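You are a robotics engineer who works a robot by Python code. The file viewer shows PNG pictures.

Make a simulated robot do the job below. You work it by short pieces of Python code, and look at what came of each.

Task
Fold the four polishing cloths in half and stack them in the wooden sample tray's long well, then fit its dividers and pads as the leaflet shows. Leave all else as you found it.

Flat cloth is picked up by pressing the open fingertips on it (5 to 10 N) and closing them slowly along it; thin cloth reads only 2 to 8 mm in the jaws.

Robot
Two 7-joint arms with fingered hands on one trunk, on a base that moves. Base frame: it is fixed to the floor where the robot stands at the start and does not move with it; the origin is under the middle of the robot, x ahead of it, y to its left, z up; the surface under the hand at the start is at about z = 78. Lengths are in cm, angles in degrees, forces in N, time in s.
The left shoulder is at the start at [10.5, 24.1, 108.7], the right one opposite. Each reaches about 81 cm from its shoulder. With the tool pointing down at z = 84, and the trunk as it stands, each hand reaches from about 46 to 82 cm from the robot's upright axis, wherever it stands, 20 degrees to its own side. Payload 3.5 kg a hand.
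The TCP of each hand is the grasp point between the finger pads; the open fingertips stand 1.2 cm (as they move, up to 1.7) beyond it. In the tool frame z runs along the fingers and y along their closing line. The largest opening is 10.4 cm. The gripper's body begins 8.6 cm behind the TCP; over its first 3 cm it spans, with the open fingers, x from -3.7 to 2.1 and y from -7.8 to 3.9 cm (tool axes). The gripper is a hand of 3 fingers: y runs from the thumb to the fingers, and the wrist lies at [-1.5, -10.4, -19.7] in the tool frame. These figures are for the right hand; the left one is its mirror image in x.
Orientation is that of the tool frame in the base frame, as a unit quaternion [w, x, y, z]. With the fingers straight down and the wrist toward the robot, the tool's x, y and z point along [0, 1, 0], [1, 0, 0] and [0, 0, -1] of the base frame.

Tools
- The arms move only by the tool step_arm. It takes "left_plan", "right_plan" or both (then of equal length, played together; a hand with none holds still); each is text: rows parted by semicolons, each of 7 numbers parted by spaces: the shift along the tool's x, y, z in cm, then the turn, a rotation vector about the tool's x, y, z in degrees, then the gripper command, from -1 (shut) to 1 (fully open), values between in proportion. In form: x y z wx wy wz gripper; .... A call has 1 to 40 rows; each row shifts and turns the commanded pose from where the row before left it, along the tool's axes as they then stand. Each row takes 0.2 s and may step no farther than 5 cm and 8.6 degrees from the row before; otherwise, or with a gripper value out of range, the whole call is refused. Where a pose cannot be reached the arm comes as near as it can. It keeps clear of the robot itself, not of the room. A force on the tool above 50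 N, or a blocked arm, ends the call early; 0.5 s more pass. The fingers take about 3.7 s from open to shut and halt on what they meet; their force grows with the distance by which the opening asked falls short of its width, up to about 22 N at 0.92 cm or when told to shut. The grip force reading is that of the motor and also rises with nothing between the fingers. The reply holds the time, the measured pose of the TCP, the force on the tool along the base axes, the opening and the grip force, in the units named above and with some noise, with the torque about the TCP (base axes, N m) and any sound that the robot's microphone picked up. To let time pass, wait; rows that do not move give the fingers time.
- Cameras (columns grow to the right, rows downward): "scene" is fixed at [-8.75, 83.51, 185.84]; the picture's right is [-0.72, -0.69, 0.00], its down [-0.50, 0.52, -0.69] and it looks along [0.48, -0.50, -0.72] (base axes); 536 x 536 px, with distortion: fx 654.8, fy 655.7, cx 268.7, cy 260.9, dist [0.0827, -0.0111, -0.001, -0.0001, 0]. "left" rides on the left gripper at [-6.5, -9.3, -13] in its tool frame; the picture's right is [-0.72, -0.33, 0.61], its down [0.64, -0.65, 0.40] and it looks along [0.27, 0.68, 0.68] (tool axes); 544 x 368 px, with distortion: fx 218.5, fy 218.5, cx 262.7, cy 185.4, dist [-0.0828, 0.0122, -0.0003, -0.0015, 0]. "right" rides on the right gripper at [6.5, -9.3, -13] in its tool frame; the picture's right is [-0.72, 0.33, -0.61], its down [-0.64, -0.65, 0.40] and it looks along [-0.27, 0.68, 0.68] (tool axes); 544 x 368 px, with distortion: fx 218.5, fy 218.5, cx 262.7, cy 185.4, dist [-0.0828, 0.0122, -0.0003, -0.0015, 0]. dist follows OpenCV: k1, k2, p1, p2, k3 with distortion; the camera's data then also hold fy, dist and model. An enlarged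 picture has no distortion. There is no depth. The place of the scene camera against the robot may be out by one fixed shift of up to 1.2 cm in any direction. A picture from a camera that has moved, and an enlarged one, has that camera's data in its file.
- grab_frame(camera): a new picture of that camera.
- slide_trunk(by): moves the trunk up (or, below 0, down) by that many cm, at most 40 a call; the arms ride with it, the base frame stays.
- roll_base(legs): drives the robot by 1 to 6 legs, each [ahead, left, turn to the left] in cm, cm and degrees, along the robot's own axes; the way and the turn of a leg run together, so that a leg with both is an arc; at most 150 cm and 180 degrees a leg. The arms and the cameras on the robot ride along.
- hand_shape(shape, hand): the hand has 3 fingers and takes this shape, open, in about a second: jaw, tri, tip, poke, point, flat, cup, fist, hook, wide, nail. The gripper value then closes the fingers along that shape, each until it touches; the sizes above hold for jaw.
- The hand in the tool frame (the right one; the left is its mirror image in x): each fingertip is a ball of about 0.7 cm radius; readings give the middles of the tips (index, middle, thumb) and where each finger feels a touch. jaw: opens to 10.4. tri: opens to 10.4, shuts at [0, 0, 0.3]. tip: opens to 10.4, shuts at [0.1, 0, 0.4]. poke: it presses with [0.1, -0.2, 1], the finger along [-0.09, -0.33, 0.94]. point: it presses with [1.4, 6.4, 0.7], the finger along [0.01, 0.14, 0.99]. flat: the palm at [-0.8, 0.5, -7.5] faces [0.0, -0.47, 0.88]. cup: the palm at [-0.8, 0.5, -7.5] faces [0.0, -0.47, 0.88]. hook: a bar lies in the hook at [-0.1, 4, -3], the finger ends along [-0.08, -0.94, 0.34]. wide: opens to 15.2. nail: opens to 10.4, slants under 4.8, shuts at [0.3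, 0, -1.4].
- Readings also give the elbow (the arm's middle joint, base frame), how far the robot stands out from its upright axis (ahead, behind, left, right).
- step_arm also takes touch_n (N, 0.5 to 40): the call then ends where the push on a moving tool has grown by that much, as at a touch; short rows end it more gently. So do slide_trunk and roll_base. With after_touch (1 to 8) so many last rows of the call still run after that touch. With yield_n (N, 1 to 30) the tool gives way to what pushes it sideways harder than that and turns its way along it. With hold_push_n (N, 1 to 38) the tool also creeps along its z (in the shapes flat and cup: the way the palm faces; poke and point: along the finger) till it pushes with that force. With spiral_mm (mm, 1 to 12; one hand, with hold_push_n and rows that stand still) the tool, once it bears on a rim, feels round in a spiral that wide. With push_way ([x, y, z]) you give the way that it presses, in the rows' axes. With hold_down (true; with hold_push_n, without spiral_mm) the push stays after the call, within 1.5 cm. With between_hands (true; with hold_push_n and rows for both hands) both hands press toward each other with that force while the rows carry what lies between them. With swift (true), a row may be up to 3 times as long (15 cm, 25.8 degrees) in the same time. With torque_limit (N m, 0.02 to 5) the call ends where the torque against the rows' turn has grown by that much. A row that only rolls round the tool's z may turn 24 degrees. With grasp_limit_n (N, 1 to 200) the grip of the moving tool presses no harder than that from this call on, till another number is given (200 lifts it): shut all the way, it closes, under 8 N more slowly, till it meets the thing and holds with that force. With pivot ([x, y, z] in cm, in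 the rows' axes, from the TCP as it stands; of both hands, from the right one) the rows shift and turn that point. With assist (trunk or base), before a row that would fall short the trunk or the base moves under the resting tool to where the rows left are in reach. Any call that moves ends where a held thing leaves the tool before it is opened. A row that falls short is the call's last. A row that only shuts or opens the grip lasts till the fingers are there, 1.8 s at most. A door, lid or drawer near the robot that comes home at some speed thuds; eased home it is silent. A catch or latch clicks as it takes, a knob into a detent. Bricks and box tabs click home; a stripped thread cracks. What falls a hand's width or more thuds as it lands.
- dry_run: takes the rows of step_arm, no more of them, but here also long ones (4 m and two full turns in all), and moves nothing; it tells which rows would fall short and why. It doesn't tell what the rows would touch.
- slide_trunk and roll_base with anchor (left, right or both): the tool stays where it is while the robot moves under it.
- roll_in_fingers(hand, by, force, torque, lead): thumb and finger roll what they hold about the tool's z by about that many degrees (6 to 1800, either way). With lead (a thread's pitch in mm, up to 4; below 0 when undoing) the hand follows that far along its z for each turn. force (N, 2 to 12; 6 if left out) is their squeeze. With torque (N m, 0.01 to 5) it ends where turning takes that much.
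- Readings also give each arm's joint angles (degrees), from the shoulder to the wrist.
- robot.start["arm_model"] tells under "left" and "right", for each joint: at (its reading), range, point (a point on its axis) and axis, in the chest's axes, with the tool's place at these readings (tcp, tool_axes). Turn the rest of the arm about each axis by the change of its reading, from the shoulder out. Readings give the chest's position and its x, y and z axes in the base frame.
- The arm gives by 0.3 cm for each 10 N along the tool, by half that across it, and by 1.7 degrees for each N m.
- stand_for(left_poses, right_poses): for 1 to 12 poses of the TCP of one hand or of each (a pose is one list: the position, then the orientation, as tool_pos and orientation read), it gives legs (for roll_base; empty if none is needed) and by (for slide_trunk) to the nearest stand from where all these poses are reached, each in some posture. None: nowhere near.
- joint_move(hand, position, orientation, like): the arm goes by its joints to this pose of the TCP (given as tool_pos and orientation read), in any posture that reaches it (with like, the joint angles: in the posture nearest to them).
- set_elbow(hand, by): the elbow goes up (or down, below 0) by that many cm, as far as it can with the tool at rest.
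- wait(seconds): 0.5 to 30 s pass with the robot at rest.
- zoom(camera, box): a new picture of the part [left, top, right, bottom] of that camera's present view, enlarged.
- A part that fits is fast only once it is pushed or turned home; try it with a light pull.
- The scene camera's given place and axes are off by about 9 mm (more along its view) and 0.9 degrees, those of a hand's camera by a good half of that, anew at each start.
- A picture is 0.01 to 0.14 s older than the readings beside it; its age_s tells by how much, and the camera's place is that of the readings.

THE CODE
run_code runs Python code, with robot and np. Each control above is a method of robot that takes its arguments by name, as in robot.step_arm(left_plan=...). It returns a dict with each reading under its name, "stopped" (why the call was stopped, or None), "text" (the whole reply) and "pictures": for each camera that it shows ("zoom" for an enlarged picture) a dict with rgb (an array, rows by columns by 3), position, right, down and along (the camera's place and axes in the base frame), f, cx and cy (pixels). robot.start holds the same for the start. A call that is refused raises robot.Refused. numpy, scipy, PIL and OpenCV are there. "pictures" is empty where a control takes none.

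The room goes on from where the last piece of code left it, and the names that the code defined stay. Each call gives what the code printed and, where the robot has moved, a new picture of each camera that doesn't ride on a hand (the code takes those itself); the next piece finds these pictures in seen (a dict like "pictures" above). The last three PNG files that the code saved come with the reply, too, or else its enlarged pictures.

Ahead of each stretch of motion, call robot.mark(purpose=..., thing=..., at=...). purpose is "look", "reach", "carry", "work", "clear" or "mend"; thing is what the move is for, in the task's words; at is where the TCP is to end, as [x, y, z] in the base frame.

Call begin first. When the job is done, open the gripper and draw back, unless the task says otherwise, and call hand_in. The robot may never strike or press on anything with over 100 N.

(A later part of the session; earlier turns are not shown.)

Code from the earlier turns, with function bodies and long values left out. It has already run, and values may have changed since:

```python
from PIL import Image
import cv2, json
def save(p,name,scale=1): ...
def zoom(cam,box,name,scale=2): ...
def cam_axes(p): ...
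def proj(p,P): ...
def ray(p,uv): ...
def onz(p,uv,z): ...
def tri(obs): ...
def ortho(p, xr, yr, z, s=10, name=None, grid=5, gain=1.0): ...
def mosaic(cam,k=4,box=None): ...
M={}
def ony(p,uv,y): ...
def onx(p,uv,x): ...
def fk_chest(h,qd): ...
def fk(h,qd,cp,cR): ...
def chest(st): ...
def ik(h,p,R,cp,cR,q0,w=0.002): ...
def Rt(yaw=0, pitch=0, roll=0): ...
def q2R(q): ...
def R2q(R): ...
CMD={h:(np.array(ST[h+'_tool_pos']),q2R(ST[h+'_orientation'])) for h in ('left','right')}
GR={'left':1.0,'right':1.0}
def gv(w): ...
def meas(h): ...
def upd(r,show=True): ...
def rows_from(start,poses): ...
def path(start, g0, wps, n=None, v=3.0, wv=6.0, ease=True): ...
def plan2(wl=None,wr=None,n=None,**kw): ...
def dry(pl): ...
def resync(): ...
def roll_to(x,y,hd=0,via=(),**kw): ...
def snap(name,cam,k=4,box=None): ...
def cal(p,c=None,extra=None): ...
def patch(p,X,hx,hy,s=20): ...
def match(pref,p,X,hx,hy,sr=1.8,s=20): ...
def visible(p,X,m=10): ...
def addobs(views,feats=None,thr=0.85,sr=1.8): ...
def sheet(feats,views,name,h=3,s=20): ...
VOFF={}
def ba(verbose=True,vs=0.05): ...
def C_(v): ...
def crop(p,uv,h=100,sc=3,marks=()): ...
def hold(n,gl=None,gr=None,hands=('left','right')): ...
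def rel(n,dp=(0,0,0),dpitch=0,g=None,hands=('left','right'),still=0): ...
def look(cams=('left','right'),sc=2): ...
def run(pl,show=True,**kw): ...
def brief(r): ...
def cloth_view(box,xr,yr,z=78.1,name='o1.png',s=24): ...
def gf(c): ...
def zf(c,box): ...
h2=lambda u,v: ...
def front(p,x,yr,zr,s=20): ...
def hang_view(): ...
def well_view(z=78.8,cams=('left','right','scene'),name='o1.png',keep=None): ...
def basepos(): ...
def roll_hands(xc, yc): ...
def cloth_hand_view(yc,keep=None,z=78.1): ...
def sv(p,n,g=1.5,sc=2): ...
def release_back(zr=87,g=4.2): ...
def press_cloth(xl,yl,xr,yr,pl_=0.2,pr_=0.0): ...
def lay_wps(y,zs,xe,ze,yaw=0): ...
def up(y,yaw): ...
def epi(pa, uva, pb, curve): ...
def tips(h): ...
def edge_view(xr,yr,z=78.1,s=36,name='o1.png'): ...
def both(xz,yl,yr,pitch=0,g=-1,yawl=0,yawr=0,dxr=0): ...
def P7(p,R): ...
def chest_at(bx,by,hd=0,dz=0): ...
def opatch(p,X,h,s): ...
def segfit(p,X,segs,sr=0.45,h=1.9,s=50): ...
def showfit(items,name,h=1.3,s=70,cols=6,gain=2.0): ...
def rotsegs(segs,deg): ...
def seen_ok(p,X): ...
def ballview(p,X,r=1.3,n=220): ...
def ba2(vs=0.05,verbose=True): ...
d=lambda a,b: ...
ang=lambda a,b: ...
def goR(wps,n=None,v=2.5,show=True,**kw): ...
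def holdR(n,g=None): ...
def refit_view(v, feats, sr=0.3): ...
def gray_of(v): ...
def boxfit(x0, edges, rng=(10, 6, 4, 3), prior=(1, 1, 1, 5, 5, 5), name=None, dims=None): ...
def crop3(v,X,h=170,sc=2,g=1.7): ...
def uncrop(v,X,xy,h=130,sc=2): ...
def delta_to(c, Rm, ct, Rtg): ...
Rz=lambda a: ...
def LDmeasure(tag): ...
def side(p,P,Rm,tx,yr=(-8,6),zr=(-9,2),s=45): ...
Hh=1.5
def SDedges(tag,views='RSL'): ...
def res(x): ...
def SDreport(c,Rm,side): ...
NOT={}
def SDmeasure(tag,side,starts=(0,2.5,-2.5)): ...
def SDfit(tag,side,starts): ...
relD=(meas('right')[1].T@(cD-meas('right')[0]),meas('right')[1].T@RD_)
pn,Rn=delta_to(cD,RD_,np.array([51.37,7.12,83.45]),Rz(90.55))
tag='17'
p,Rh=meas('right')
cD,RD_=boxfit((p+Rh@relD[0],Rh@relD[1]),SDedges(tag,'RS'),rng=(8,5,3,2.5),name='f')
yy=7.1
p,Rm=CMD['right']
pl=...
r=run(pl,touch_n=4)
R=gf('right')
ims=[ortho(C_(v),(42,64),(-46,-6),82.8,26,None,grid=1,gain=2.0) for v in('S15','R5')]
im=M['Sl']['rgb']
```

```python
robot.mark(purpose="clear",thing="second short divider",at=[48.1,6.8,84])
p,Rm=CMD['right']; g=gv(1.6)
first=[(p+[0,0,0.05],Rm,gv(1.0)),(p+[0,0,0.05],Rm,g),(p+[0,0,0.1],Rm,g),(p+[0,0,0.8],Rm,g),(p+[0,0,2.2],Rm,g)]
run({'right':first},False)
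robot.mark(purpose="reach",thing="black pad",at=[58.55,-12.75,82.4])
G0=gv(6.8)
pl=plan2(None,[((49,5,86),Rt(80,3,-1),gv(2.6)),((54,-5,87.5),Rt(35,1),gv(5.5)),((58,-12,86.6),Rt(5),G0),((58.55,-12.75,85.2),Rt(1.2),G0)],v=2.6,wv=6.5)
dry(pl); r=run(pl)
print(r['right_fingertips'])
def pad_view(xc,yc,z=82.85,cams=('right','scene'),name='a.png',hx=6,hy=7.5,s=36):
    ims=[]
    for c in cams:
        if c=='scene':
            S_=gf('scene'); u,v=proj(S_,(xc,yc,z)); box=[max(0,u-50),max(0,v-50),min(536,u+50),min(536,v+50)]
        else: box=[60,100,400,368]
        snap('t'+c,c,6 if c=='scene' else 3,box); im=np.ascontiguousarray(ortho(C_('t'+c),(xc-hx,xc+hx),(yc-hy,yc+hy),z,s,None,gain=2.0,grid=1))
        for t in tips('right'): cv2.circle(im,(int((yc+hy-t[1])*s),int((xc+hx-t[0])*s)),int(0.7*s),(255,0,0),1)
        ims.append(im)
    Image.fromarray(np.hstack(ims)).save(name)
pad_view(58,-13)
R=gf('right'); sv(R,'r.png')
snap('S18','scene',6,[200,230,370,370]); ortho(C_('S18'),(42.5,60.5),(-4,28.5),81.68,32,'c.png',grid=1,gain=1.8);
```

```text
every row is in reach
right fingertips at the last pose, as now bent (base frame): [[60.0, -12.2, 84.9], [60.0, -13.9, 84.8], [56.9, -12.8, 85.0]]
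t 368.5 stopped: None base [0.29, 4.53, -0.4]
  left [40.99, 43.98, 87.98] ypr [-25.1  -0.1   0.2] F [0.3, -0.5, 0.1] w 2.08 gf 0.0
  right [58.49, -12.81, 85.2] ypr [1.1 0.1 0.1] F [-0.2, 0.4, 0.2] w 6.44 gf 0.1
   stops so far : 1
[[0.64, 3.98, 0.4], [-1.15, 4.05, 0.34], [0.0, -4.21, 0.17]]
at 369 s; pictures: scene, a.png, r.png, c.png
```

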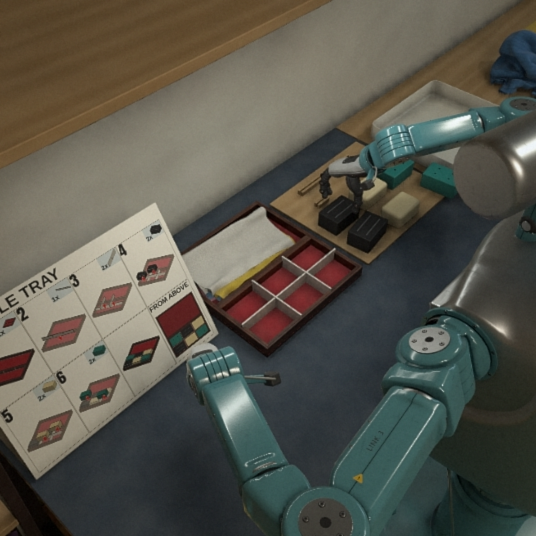

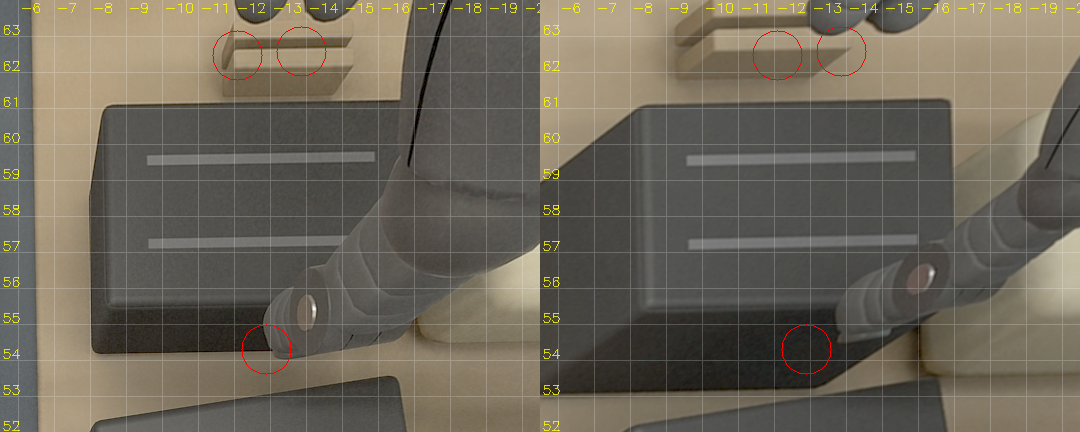

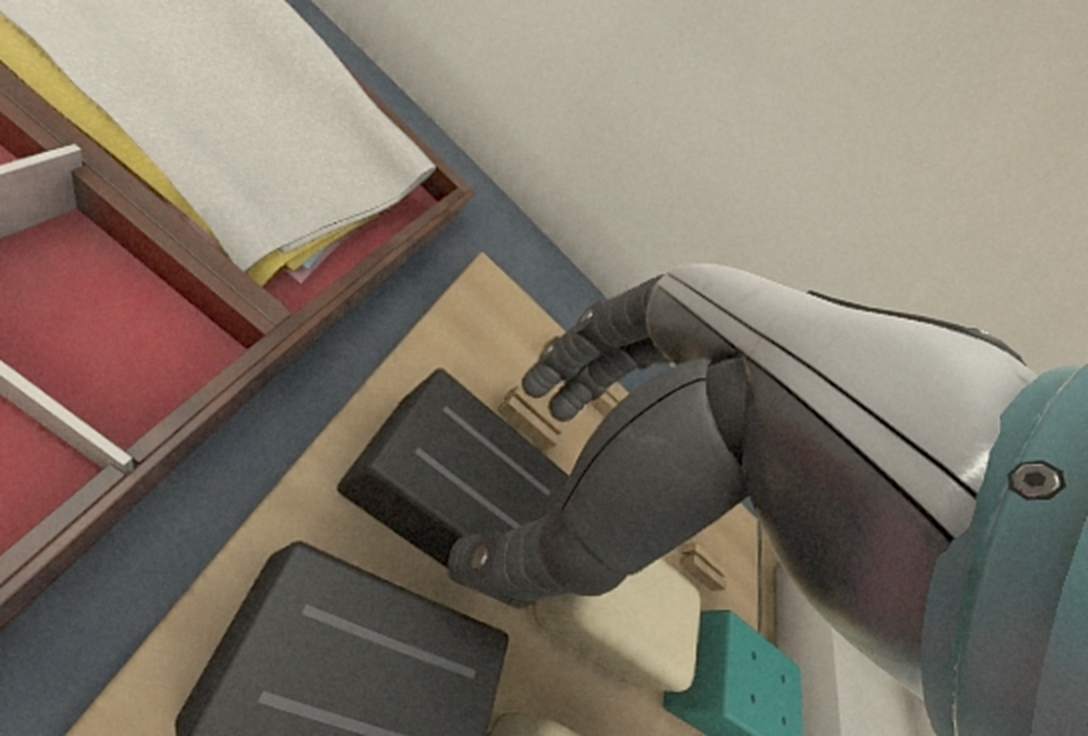

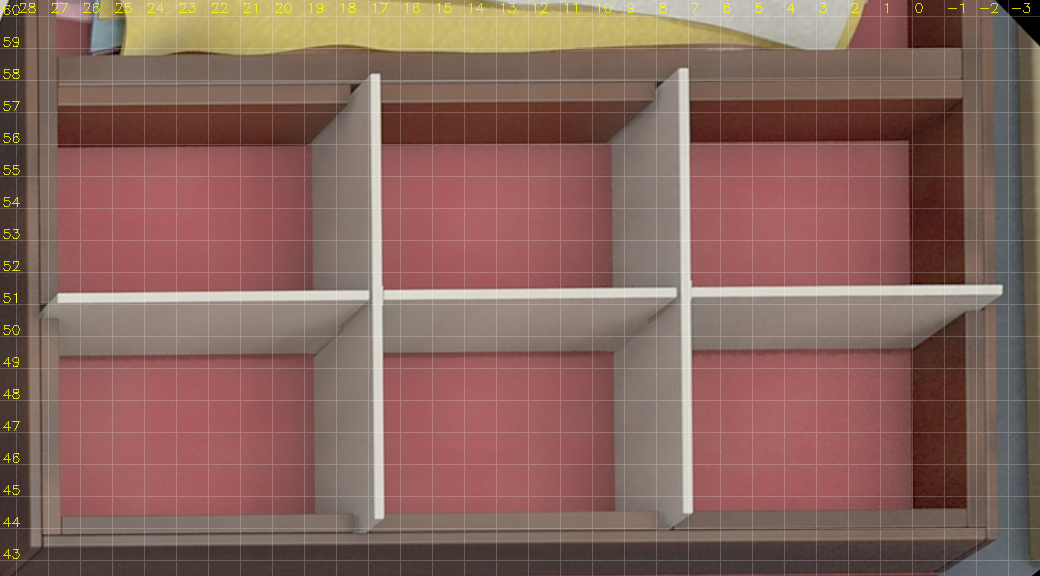

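```python
CELL={'NL':(47.96,21.52),'FL':(54.57,21.58),'NM':(48.04,11.87),'FM':(54.65,11.93),'NR':(48.12,2.28),'FR':(54.73,2.34)}
goR([((58.5,-12.72,82.35),Rt(1.2),gv(6.5))],n=5,show=False)
r=run(rel(3,g=gv(4.5),still=2,hands=('right',)),grasp_limit_n=7)
print(r['right_fingertips'])
GRP=meas('right')[0].copy(); print(GRP)
robot.mark(purpose="carry",thing="black pad",at=[54.7,12.0,83.0])
g=GR['right']; p0=CMD['right'][0].copy()
off=np.array([GRP[0]-58.45,GRP[1]+12.78])
tx,ty=np.array(CELL['FM'])+off
r=goR([(p0+[0,0,2],Rt(1.2),g),(p0+[-0.2,0.8,5.3],Rt(1.1),g),((57,-3,88.2),Rt(0.8),g),((55,9.5,87.8),Rt(0.5),g),((tx,ty-0.1,86.8),Rt(0.45),g),((tx,ty,85.9),Rt(0.45),g)],v=2.4)
R=gf('right'); sv(R,'r.png')
pad_view(*CELL['FM'],z=82.85+meas('right')[0][2]-GRP[2])
```

```text
t 371.5 stopped: None base [0.29, 4.53, -0.4]
  left [40.99, 43.99, 87.98] ypr [-25.1  -0.1   0.2] F [0.3, -0.4, -0.1] w 2.08 gf 0.1
  right [58.46, -12.74, 82.34] ypr [1.5 0.2 0.1] F [0.2, 0.6, 0.9] w 5.35 gf 6.5
   left_mean force : [0.24, -0.3, -0.13]
   right_mean force : [-0.03, 0.28, 0.54]
   right_touch : [[0.62, 2.86, 0.33], [-1.14, 2.89, 0.4], [-0.04, -2.92, 0.27]]
   stops so far : 1
[[0.56, 3.33, 0.44], [-1.04, 3.43, 0.42], [0.02, -3.49, 0.33]]
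[ 58.46 -12.74  82.34]
t 375.3 stopped: None base [0.29, 4.53, -0.4]
  left [40.99, 43.99, 87.98] ypr [-25.1  -0.1   0.2] F [0.3, -0.1, -0.1] w 2.08 gf 0.2
  right [54.67, 11.93, 85.9] ypr [ 0.3  0.2 -0. ] F [0.2, 0.5, -0.1] w 5.35 gf 6.9
   right_touch : [[0.61, 2.85, 0.42], [-1.19, 2.81, 0.44], [-0.02, -2.9, 0.32]]
   stops so far : 1
at 375 s; pictures: scene, r.png, a.png
```

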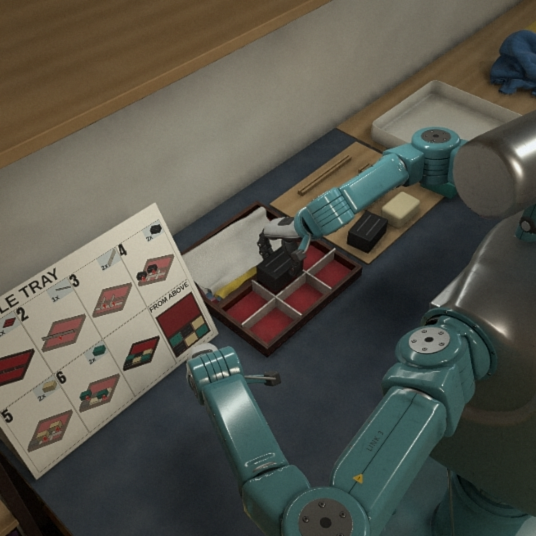

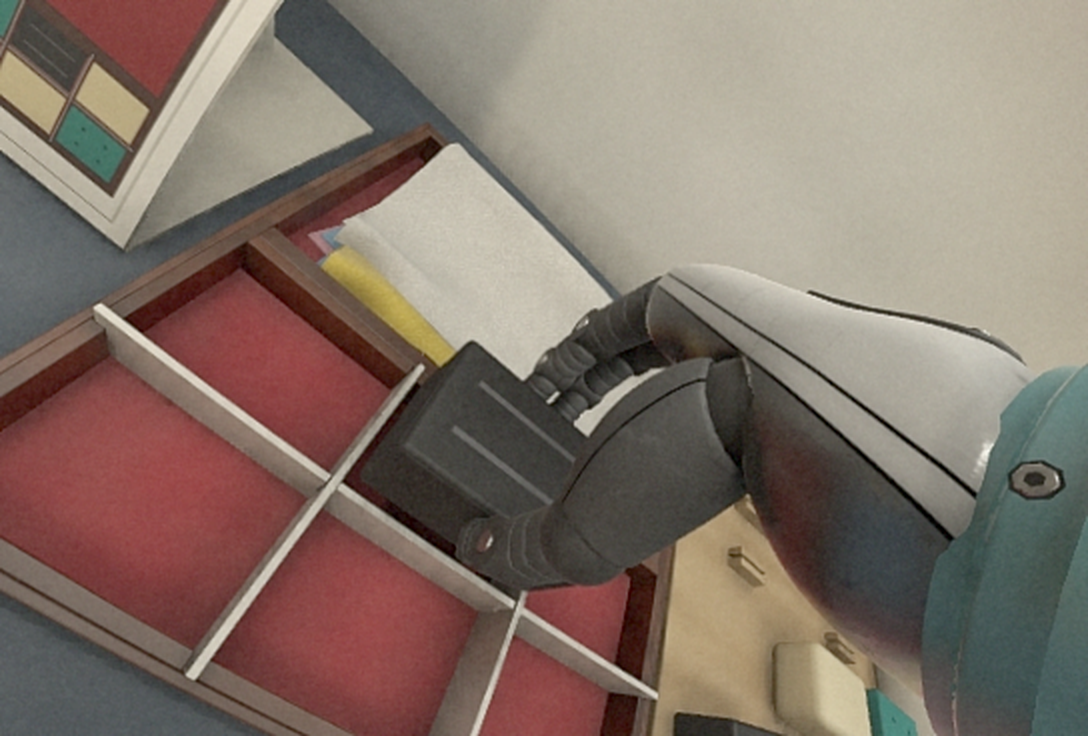

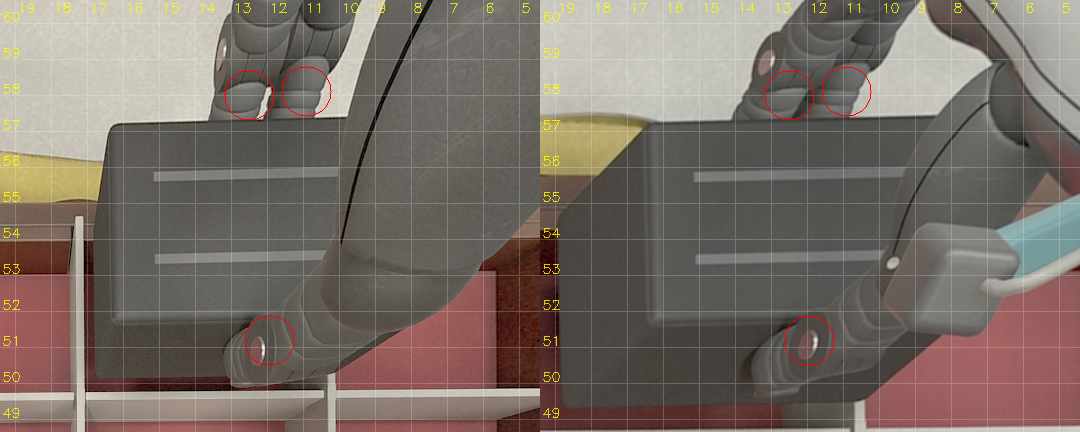

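```python
def place_pad(dx,dy,dyaw,zend,open_to=6.6,up=(0,0,2.6)):
    p,Rm=CMD['right']; pm=meas('right')[0]; g=GR['right']; R2=Rz(dyaw)@Rm; q=p+[dx,dy,0]; dz=zend-pm[2]
    rows=[(p+np.array([dx,dy,-0.25])*u,Rz(dyaw*u)@Rm,g) for u in(0.5,1)]
    n=max(2,int(np.ceil((-dz-0.25)/0.45))); rows+=[(q+[0,0,-0.25+(dz+0.25)*(i+1)/n],R2,g) for i in range(n)]
    r=run({'right':rows},touch_n=4)
    if r['stopped']: return False
    p,Rm=CMD['right']; g2=gv(open_to); robot.mark(purpose="clear",thing="pad",at=[float(a) for a in p+up])
    run({'right':[(p,Rm,gv(5.6)),(p,Rm,g2),(p,Rm,g2),(p+np.array(up)*0.1,Rm,g2),(p+np.array(up)*0.45,Rm,g2),(p+np.array(up),Rm,g2)]})
    return True
print(place_pad(-0.04,-0.03,-1.0,83.05))
R=gf('right'); sv(R,'r.png')
pad_view(*CELL['FM'])
```

```text
t 377.2 stopped: None base [0.29, 4.53, -0.4]
  left [40.99, 43.99, 87.98] ypr [-25.1  -0.1   0.2] F [0.3, -0.2, -0.2] w 2.08 gf 0.0
  right [54.58, 11.87, 83.02] ypr [-0.5  0.2  0. ] F [-0.1, 0.1, 0.0] w 5.35 gf 7.0
   right_touch : [[0.67, 2.86, 0.43], [-1.09, 2.82, 0.39], [0.05, -2.91, 0.22]]
   stops so far : 1
t 379.4 stopped: None base [0.29, 4.53, -0.4]
  left [40.98, 43.99, 87.99] ypr [-25.1  -0.1   0.2] F [0.4, -0.4, 0.1] w 2.08 gf 0.0
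  right [54.55, 11.88, 85.65] ypr [-0.5  0.2  0.1] F [0.2, 0.1, -0.6] w 6.7 gf 0.0
   stops so far : 1
True
at 379 s; pictures: scene, r.png, a.png
```

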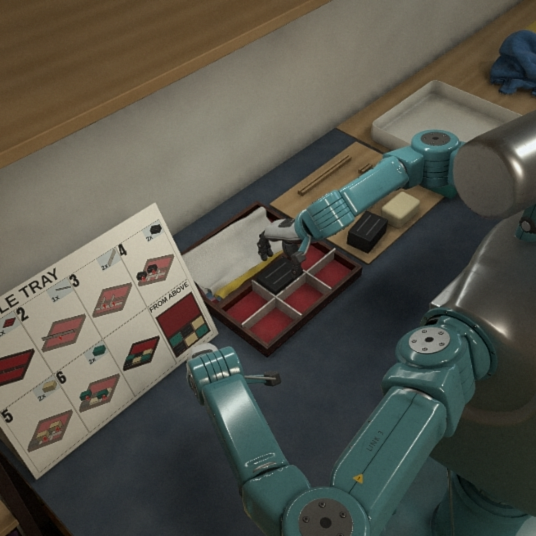

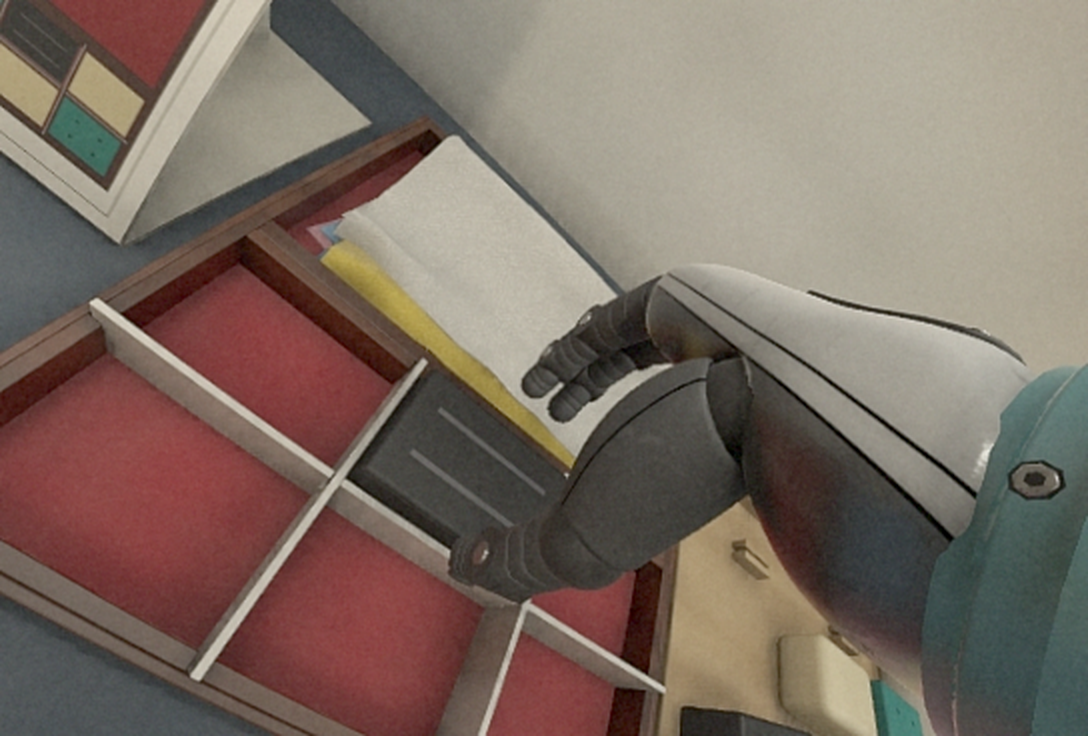

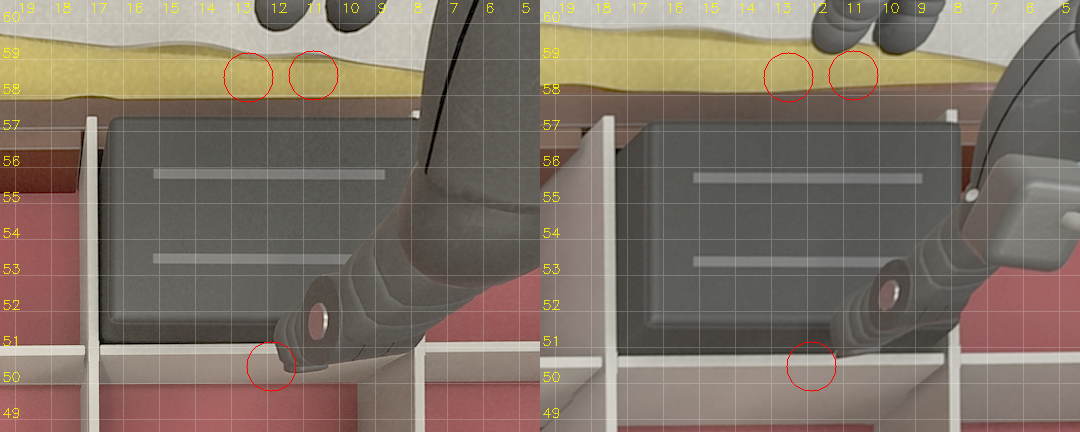

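```python
robot.mark(purpose="reach",thing="second black pad",at=[50.15,-13.0,82.35])
G0=GR['right']
r=goR([((53.5,5,86.6),Rt(2),G0),((50.6,-10,86.3),Rt(8),G0),((50.15,-13.0,84.8),Rt(9),G0)],v=2.8)
pad_view(50,-13)
dry(plan2(None,[((50,-13,88),Rt(9),G0),((48,21.5,87),Rt(0.45),G0),((48,21.5,82.8),Rt(0.45),G0)],v=3))
```

```text
t 382.7 stopped: None base [0.29, 4.53, -0.4]
  left [40.99, 43.99, 87.99] ypr [-25.1  -0.1   0.2] F [0.1, 0.1, -0.2] w 2.08 gf 0.0
  right [50.07, -13.03, 84.76] ypr [ 8.6  0.2 -0.1] F [0.1, 0.6, 0.0] w 6.7 gf 0.0
   stops so far : 1
every row is in reach
right fingertips at the last pose, as now bent (base frame): [[52.0, 22.1, 82.4], [52.0, 20.4, 82.4], [43.9, 21.4, 82.5]]
at 383 s; pictures: scene, a.png
```

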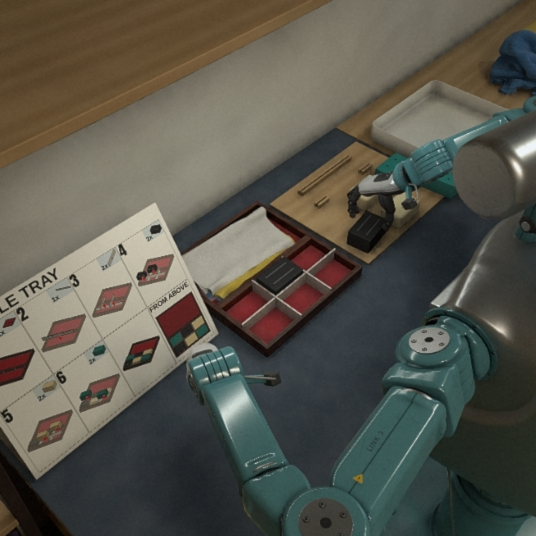

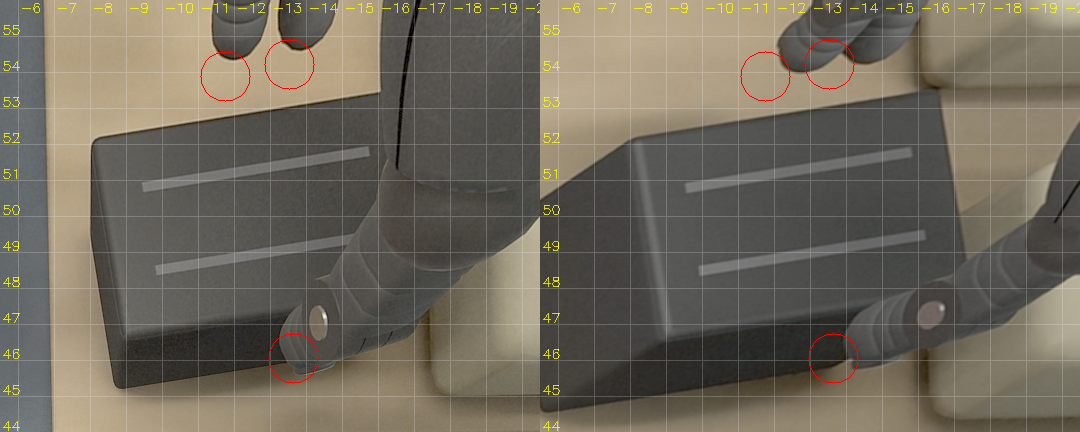

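```python
def pick_pad(x,y,z,yaw,lim=7):
    goR([((x,y,z),Rt(yaw),gv(6.5))],n=5,show=False)
    r=run(rel(3,g=gv(4.5),still=2,hands=('right',)),grasp_limit_n=lim)
    return meas('right')[0].copy()
def carry_pad(cell,thing,yaw0,yaw1,off=(0,0),zc=88.2,zh=85.9,via=None,v=2.6,wv=6.0):
    tx,ty=np.array(CELL[cell])+off; robot.mark(purpose="carry",thing=thing,at=[float(tx),float(ty),83.0])
    g=GR['right']; p0=CMD['right'][0].copy(); d=np.array([tx,ty,0])-p0*[1,1,0]; u=d/np.linalg.norm(d)
    a=p0*[1,1,0]; f=lambda t:Rt(yaw0+(yaw1-yaw0)*t)
    W=[(p0+[0,0,2],f(0),g),(a+u*0.8+[0,0,zc-0.7],f(0.02),g),(a+d*0.4+[0,0,zc+0.1],f(0.45),g),(a+d-u*2.5+[0,0,zc-0.2],f(0.95),g),(a+d-u*0.1+[0,0,zh+0.9],f(1),g),(a+d+[0,0,zh],f(1),g)]
    pl=plan2(None,W,v=v,wv=wv); d_=robot.dry_run(right_plan=rows_from(CMD['right'],pl['right']))
    if 'every row' not in d_['text']: print(d_['text']); return None
    return run(pl)
GRP=pick_pad(50.2,-12.8,82.35,8.6)
r=carry_pad('NL','second black pad',8.6,-0.6)
R=gf('right'); sv(R,'r.png')
pad_view(*CELL['NL'],z=82.85+meas('right')[0][2]-GRP[2])
```

```text
t 385.9 stopped: None base [0.29, 4.53, -0.4]
  left [40.99, 43.99, 87.98] ypr [-25.1  -0.1   0.2] F [0.3, -0.2, -0.2] w 2.08 gf 0.0
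  right [50.16, -12.83, 82.33] ypr [ 8.6  0.1 -0.2] F [-0.2, 0.2, -0.1] w 5.31 gf 7.3
   left_mean force : [0.21, 0.01, -0.18]
   right_mean force : [-0.22, 0.26, -0.04]
   right_touch : [[0.62, 2.81, 0.4], [-1.1, 2.75, 0.33], [0.01, -2.86, 0.35]]
   stops so far : 1
t 390.6 stopped: None base [0.29, 4.53, -0.4]
  left [40.99, 43.99, 87.99] ypr [-25.1  -0.1   0.2] F [0.3, -0.2, 0.1] w 2.08 gf 0.0
  right [47.95, 21.49, 85.85] ypr [-0.9  0.3  0. ] F [-0.2, 0.3, -0.6] w 5.31 gf 6.9
   right_touch : [[0.59, 2.79, 0.43], [-1.08, 2.79, 0.44], [-0.02, -2.86, 0.33]]
   stops so far : 1
at 391 s; pictures: scene, r.png, a.png
```

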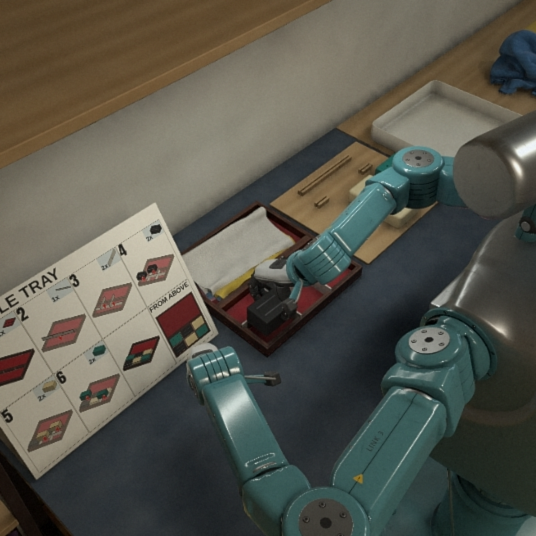

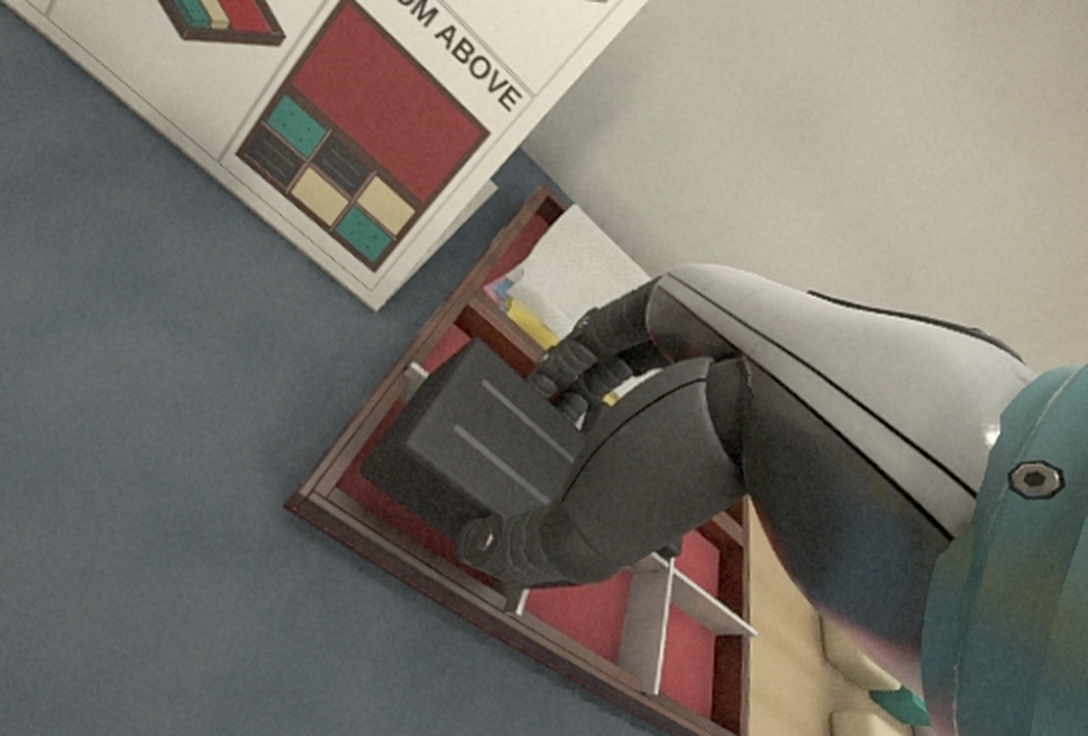

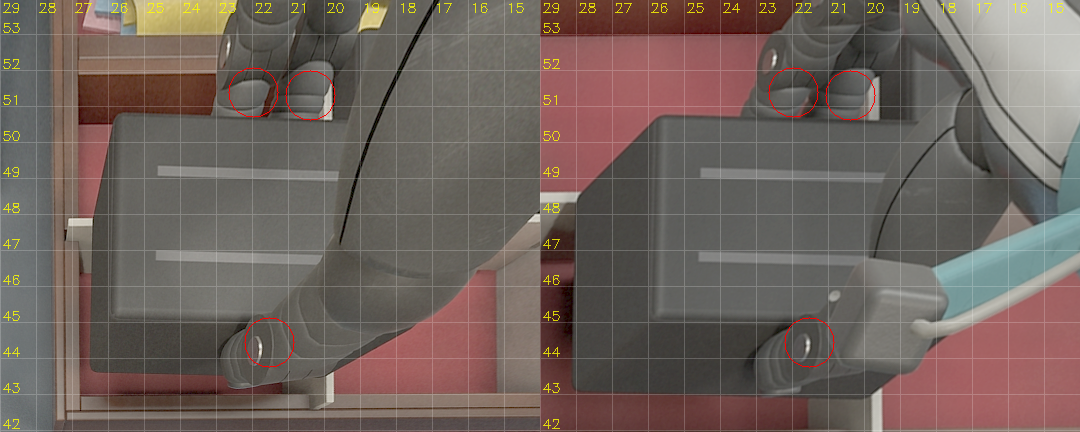

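```python
ok=place_pad(0.03,0.06,2.1,82.9)
pad_view(*CELL['NL'],name='b.png')
if ok:
    robot.mark(purpose="reach",thing="cream pad",at=[58.3,-23.4,82.2])
    G0=GR['right']
    r=goR([((49.5,16,86.6),Rt(1),G0),((54,-2,87),Rt(1),G0),((57.8,-20,86.3),Rt(1),G0),((58.35,-23.4,84.8),Rt(1),G0)],v=3.2)
    pad_view(56,-23.5,hx=8)
```

```text
t 392.7 stopped: None base [0.29, 4.53, -0.4]
  left [40.99, 43.99, 87.99] ypr [-25.1  -0.1   0.2] F [0.2, -0.2, 0.3] w 2.08 gf 0.1
  right [48.0, 21.54, 82.97] ypr [ 1.3  0.3 -0. ] F [0.2, 0.1, 1.1] w 5.31 gf 6.3
   right_touch : [[0.57, 2.92, 0.42], [-1.04, 3.05, 0.6], [0.09, -2.87, 0.33]]
   stops so far : 1
t 395.0 stopped: None base [0.29, 4.53, -0.4]
  left [40.98, 43.99, 87.99] ypr [-25.1  -0.1   0.2] F [0.1, -0.2, 0.1] w 2.08 gf 0.1
  right [47.98, 21.51, 85.55] ypr [ 1.3  0.3 -0. ] F [0.2, 0.2, -0.2] w 6.86 gf 0.2
   stops so far : 1
t 399.4 stopped: None base [0.29, 4.53, -0.4]
  left [40.99, 43.99, 87.98] ypr [-25.1  -0.1   0.2] F [0.3, -0.3, 0.2] w 2.08 gf 0.1
  right [58.29, -23.51, 84.82] ypr [0.9 0.2 0.1] F [-0.1, 0.2, -0.2] w 6.86 gf 0.1
   stops so far : 1
at 399 s; pictures: scene, b.png, a.png
```

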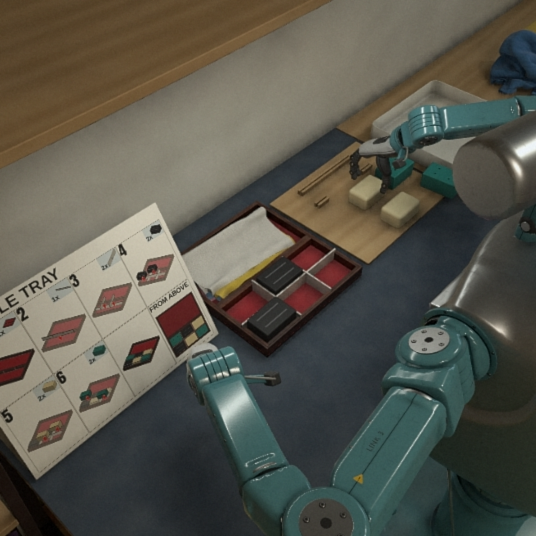

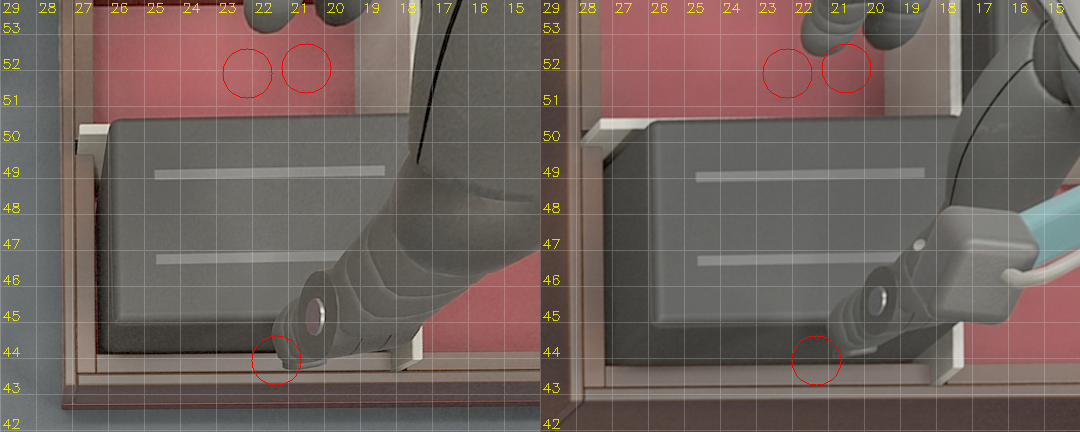

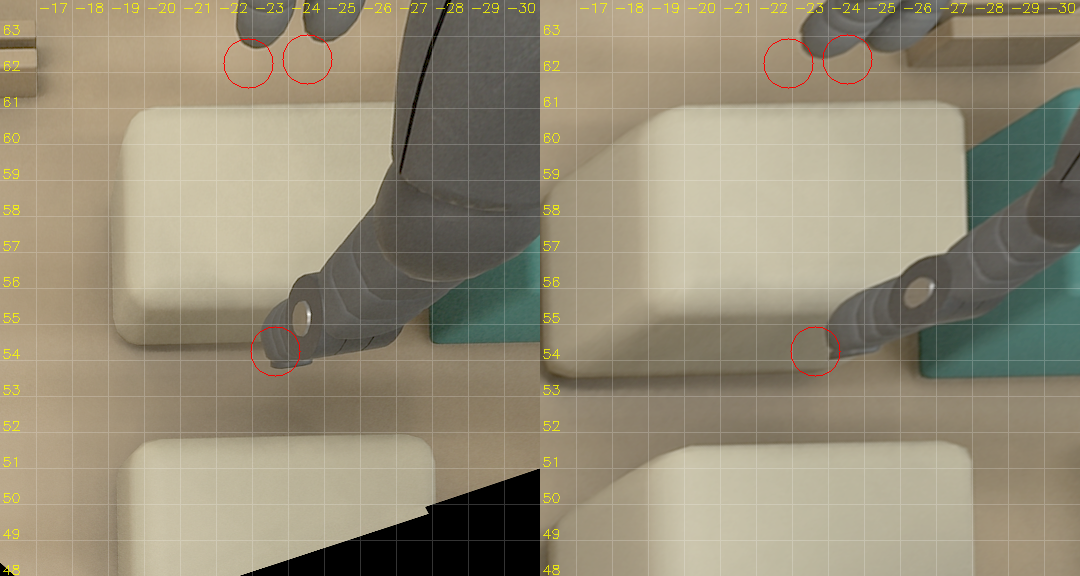

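```python
GRP=pick_pad(58.62,-23.95,82.25,1.3,6)
r=carry_pad('FR','cream pad',1.3,0.45,zc=88.0,zh=85.8)
R=gf('right'); sv(R,'r.png')
zt=82.85+meas('right')[0][2]-GRP[2]
pad_view(*CELL['FR'],z=zt)
```

```text
t 402.6 stopped: None base [0.29, 4.53, -0.4]
  left [40.99, 43.99, 87.98] ypr [-25.1  -0.1   0.2] F [0.3, -0.2, 0.2] w 2.08 gf 0.1
  right [58.58, -23.87, 82.28] ypr [ 1.5 -0.1 -0.2] F [0.0, 0.3, -0.3] w 5.35 gf 6.3
   left_mean force : [0.32, -0.22, 0.12]
   right_mean force : [0.12, 0.33, -0.19]
   right_touch : [[0.56, 2.9, 0.43], [-1.18, 2.96, 0.36], [-0.02, -2.86, 0.28]]
   stops so far : 1
t 406.5 stopped: None base [0.29, 4.53, -0.4]
  left [40.99, 43.98, 87.99] ypr [-25.1  -0.1   0.2] F [0.3, -0.2, 0.1] w 2.08 gf 0.1
  right [54.67, 2.39, 85.74] ypr [ 0.8 -0.1 -0.2] F [0.0, 0.3, -0.1] w 5.31 gf 5.5
   right_touch : [[0.64, 2.91, 0.36], [-1.06, 2.97, 0.39], [0.01, -2.82, 0.28]]
   stops so far : 1
at 407 s; pictures: scene, r.png, a.png
```

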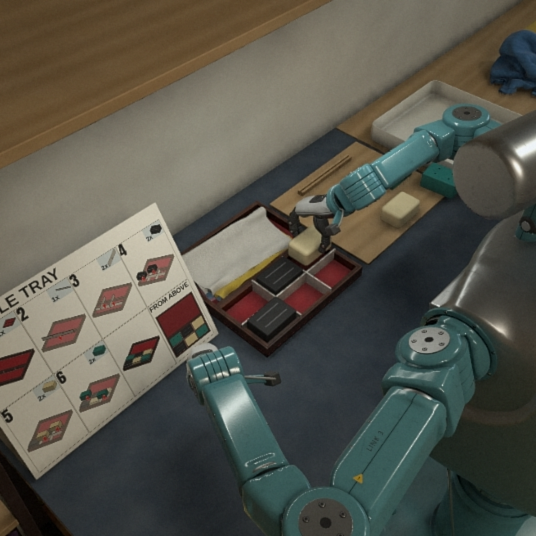

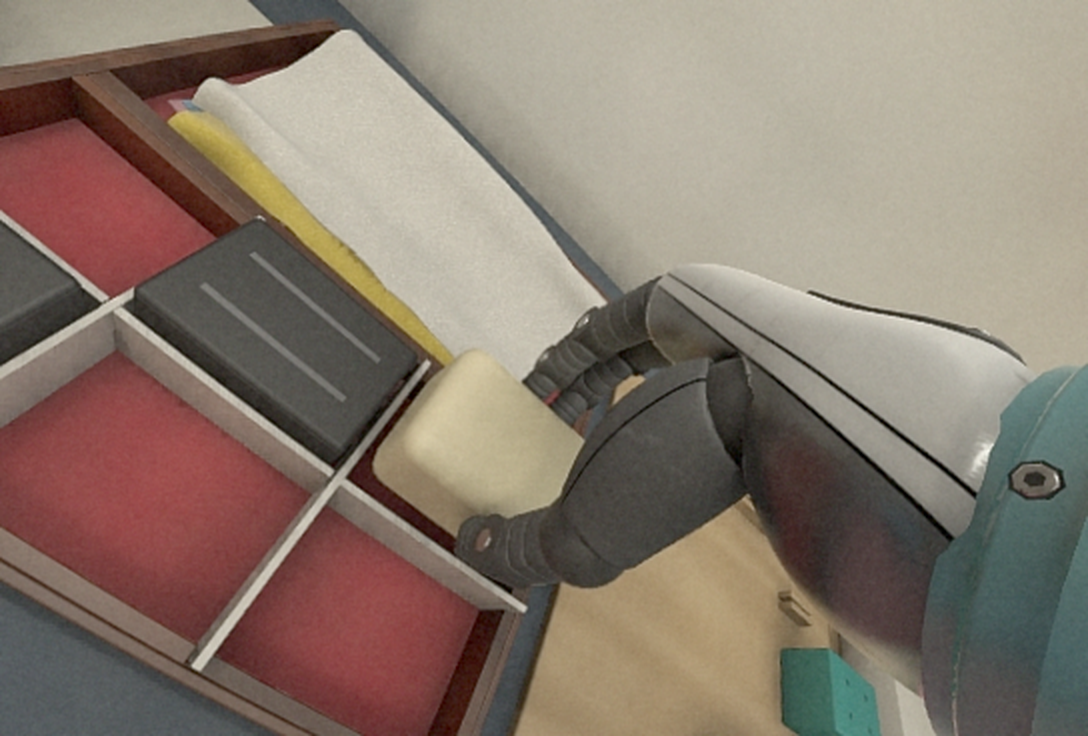

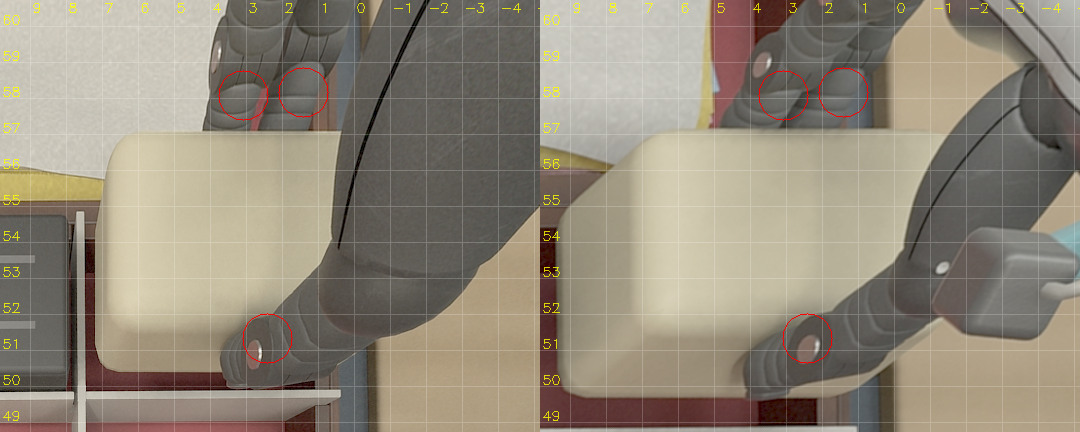

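```python
ok=place_pad(0.05,0.06,0.3,83.05)
pad_view(*CELL['FR'],name='b.png')
if ok:
    robot.mark(purpose="reach",thing="second cream pad",at=[49.2,-24.1,82.4])
    G0=GR['right']
    r=goR([((54,-3,86.6),Rt(1),G0),((49.8,-21,86.3),Rt(1.2),G0),((49.2,-24.1,84.8),Rt(1.3),G0)],v=3.0)
    pad_view(49,-24)
```

```text
t 408.5 stopped: None base [0.29, 4.53, -0.4]
  left [40.99, 43.99, 87.98] ypr [-25.1  -0.1   0.2] F [0.4, -0.1, 0.0] w 2.08 gf 0.0
  right [54.77, 2.43, 83.05] ypr [ 0.8 -0.1 -0.2] F [0.1, 0.2, -0.3] w 5.31 gf 6.0
   right_touch : [[0.64, 2.98, 0.43], [-1.09, 2.86, 0.42], [0.12, -2.84, 0.29]]
   stops so far : 1
t 410.8 stopped: None base [0.29, 4.53, -0.4]
  left [40.98, 43.99, 87.98] ypr [-25.1  -0.1   0.2] F [0.3, -0.3, -0.2] w 2.08 gf 0.0
  right [54.71, 2.46, 85.67] ypr [ 0.8 -0.1 -0.2] F [0.3, 0.2, -0.6] w 6.53 gf 0.1
   stops so far : 1
t 413.7 stopped: None base [0.29, 4.53, -0.4]
  left [40.99, 43.99, 87.99] ypr [-25.1  -0.1   0.2] F [0.2, -0.1, 0.2] w 2.08 gf 0.0
  right [49.13, -24.09, 84.87] ypr [ 1.3 -0.  -0.2] F [-0.1, 0.2, -0.2] w 6.53 gf 0.1
   stops so far : 1
at 414 s; pictures: scene, b.png, a.png
```

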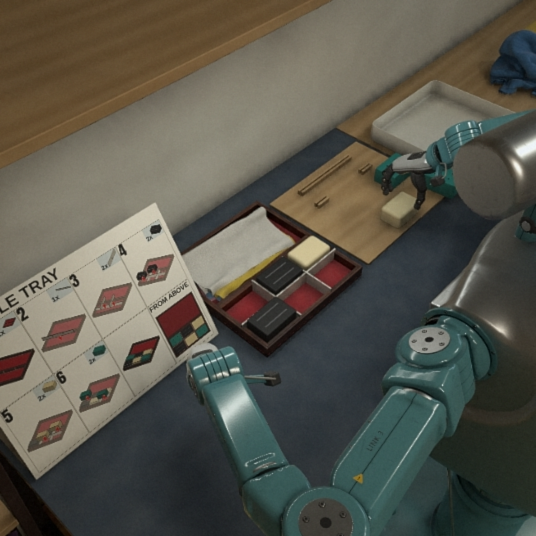

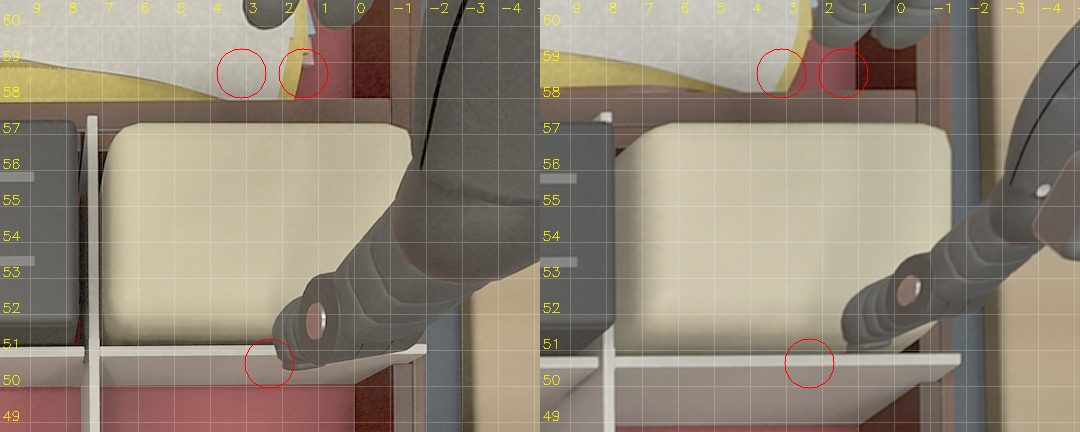

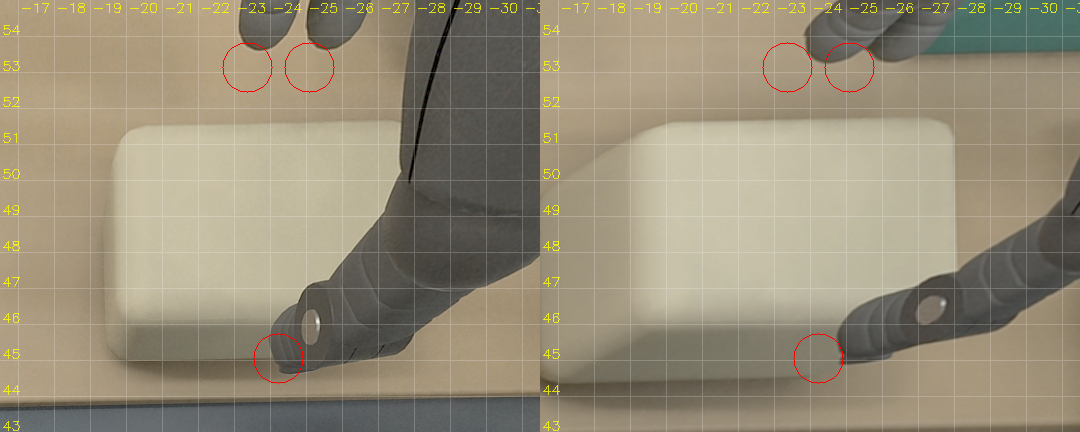

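```python
GRP=pick_pad(49.17,-24.12,82.38,1.3,6)
r=carry_pad('NM','second cream pad',1.3,0.6,zc=88.1,zh=86.0)
R=gf('right'); sv(R,'r.png')
zt=82.85+meas('right')[0][2]-GRP[2]
pad_view(*CELL['NM'],z=zt)
```

```text
t 416.9 stopped: None base [0.29, 4.53, -0.4]
  left [40.99, 43.99, 87.98] ypr [-25.1  -0.1   0.2] F [0.6, -0.4, -0.1] w 2.08 gf 0.0
  right [49.13, -24.08, 82.44] ypr [ 1.3 -0.  -0.2] F [0.3, 0.1, 0.1] w 5.38 gf 5.6
   left_mean force : [0.46, -0.35, -0.1]
   right_mean force : [0.11, 0.24, 0.11]
   right_touch : [[0.61, 2.98, 0.34], [-1.17, 2.94, 0.34], [0.03, -2.78, 0.29]]
   stops so far : 1
t 421.5 stopped: None base [0.29, 4.53, -0.4]
  left [40.99, 43.99, 87.98] ypr [-25.1  -0.1   0.2] F [0.5, -0.5, -0.1] w 2.08 gf 0.1
  right [48.02, 11.94, 85.94] ypr [ 0.6 -0.  -0.3] F [-0.2, -0.1, 0.0] w 5.38 gf 6.1
   right_touch : [[0.59, 2.94, 0.39], [-1.15, 2.92, 0.41], [-0.12, -2.83, 0.27]]
   stops so far : 1
at 422 s; pictures: scene, r.png, a.png
```

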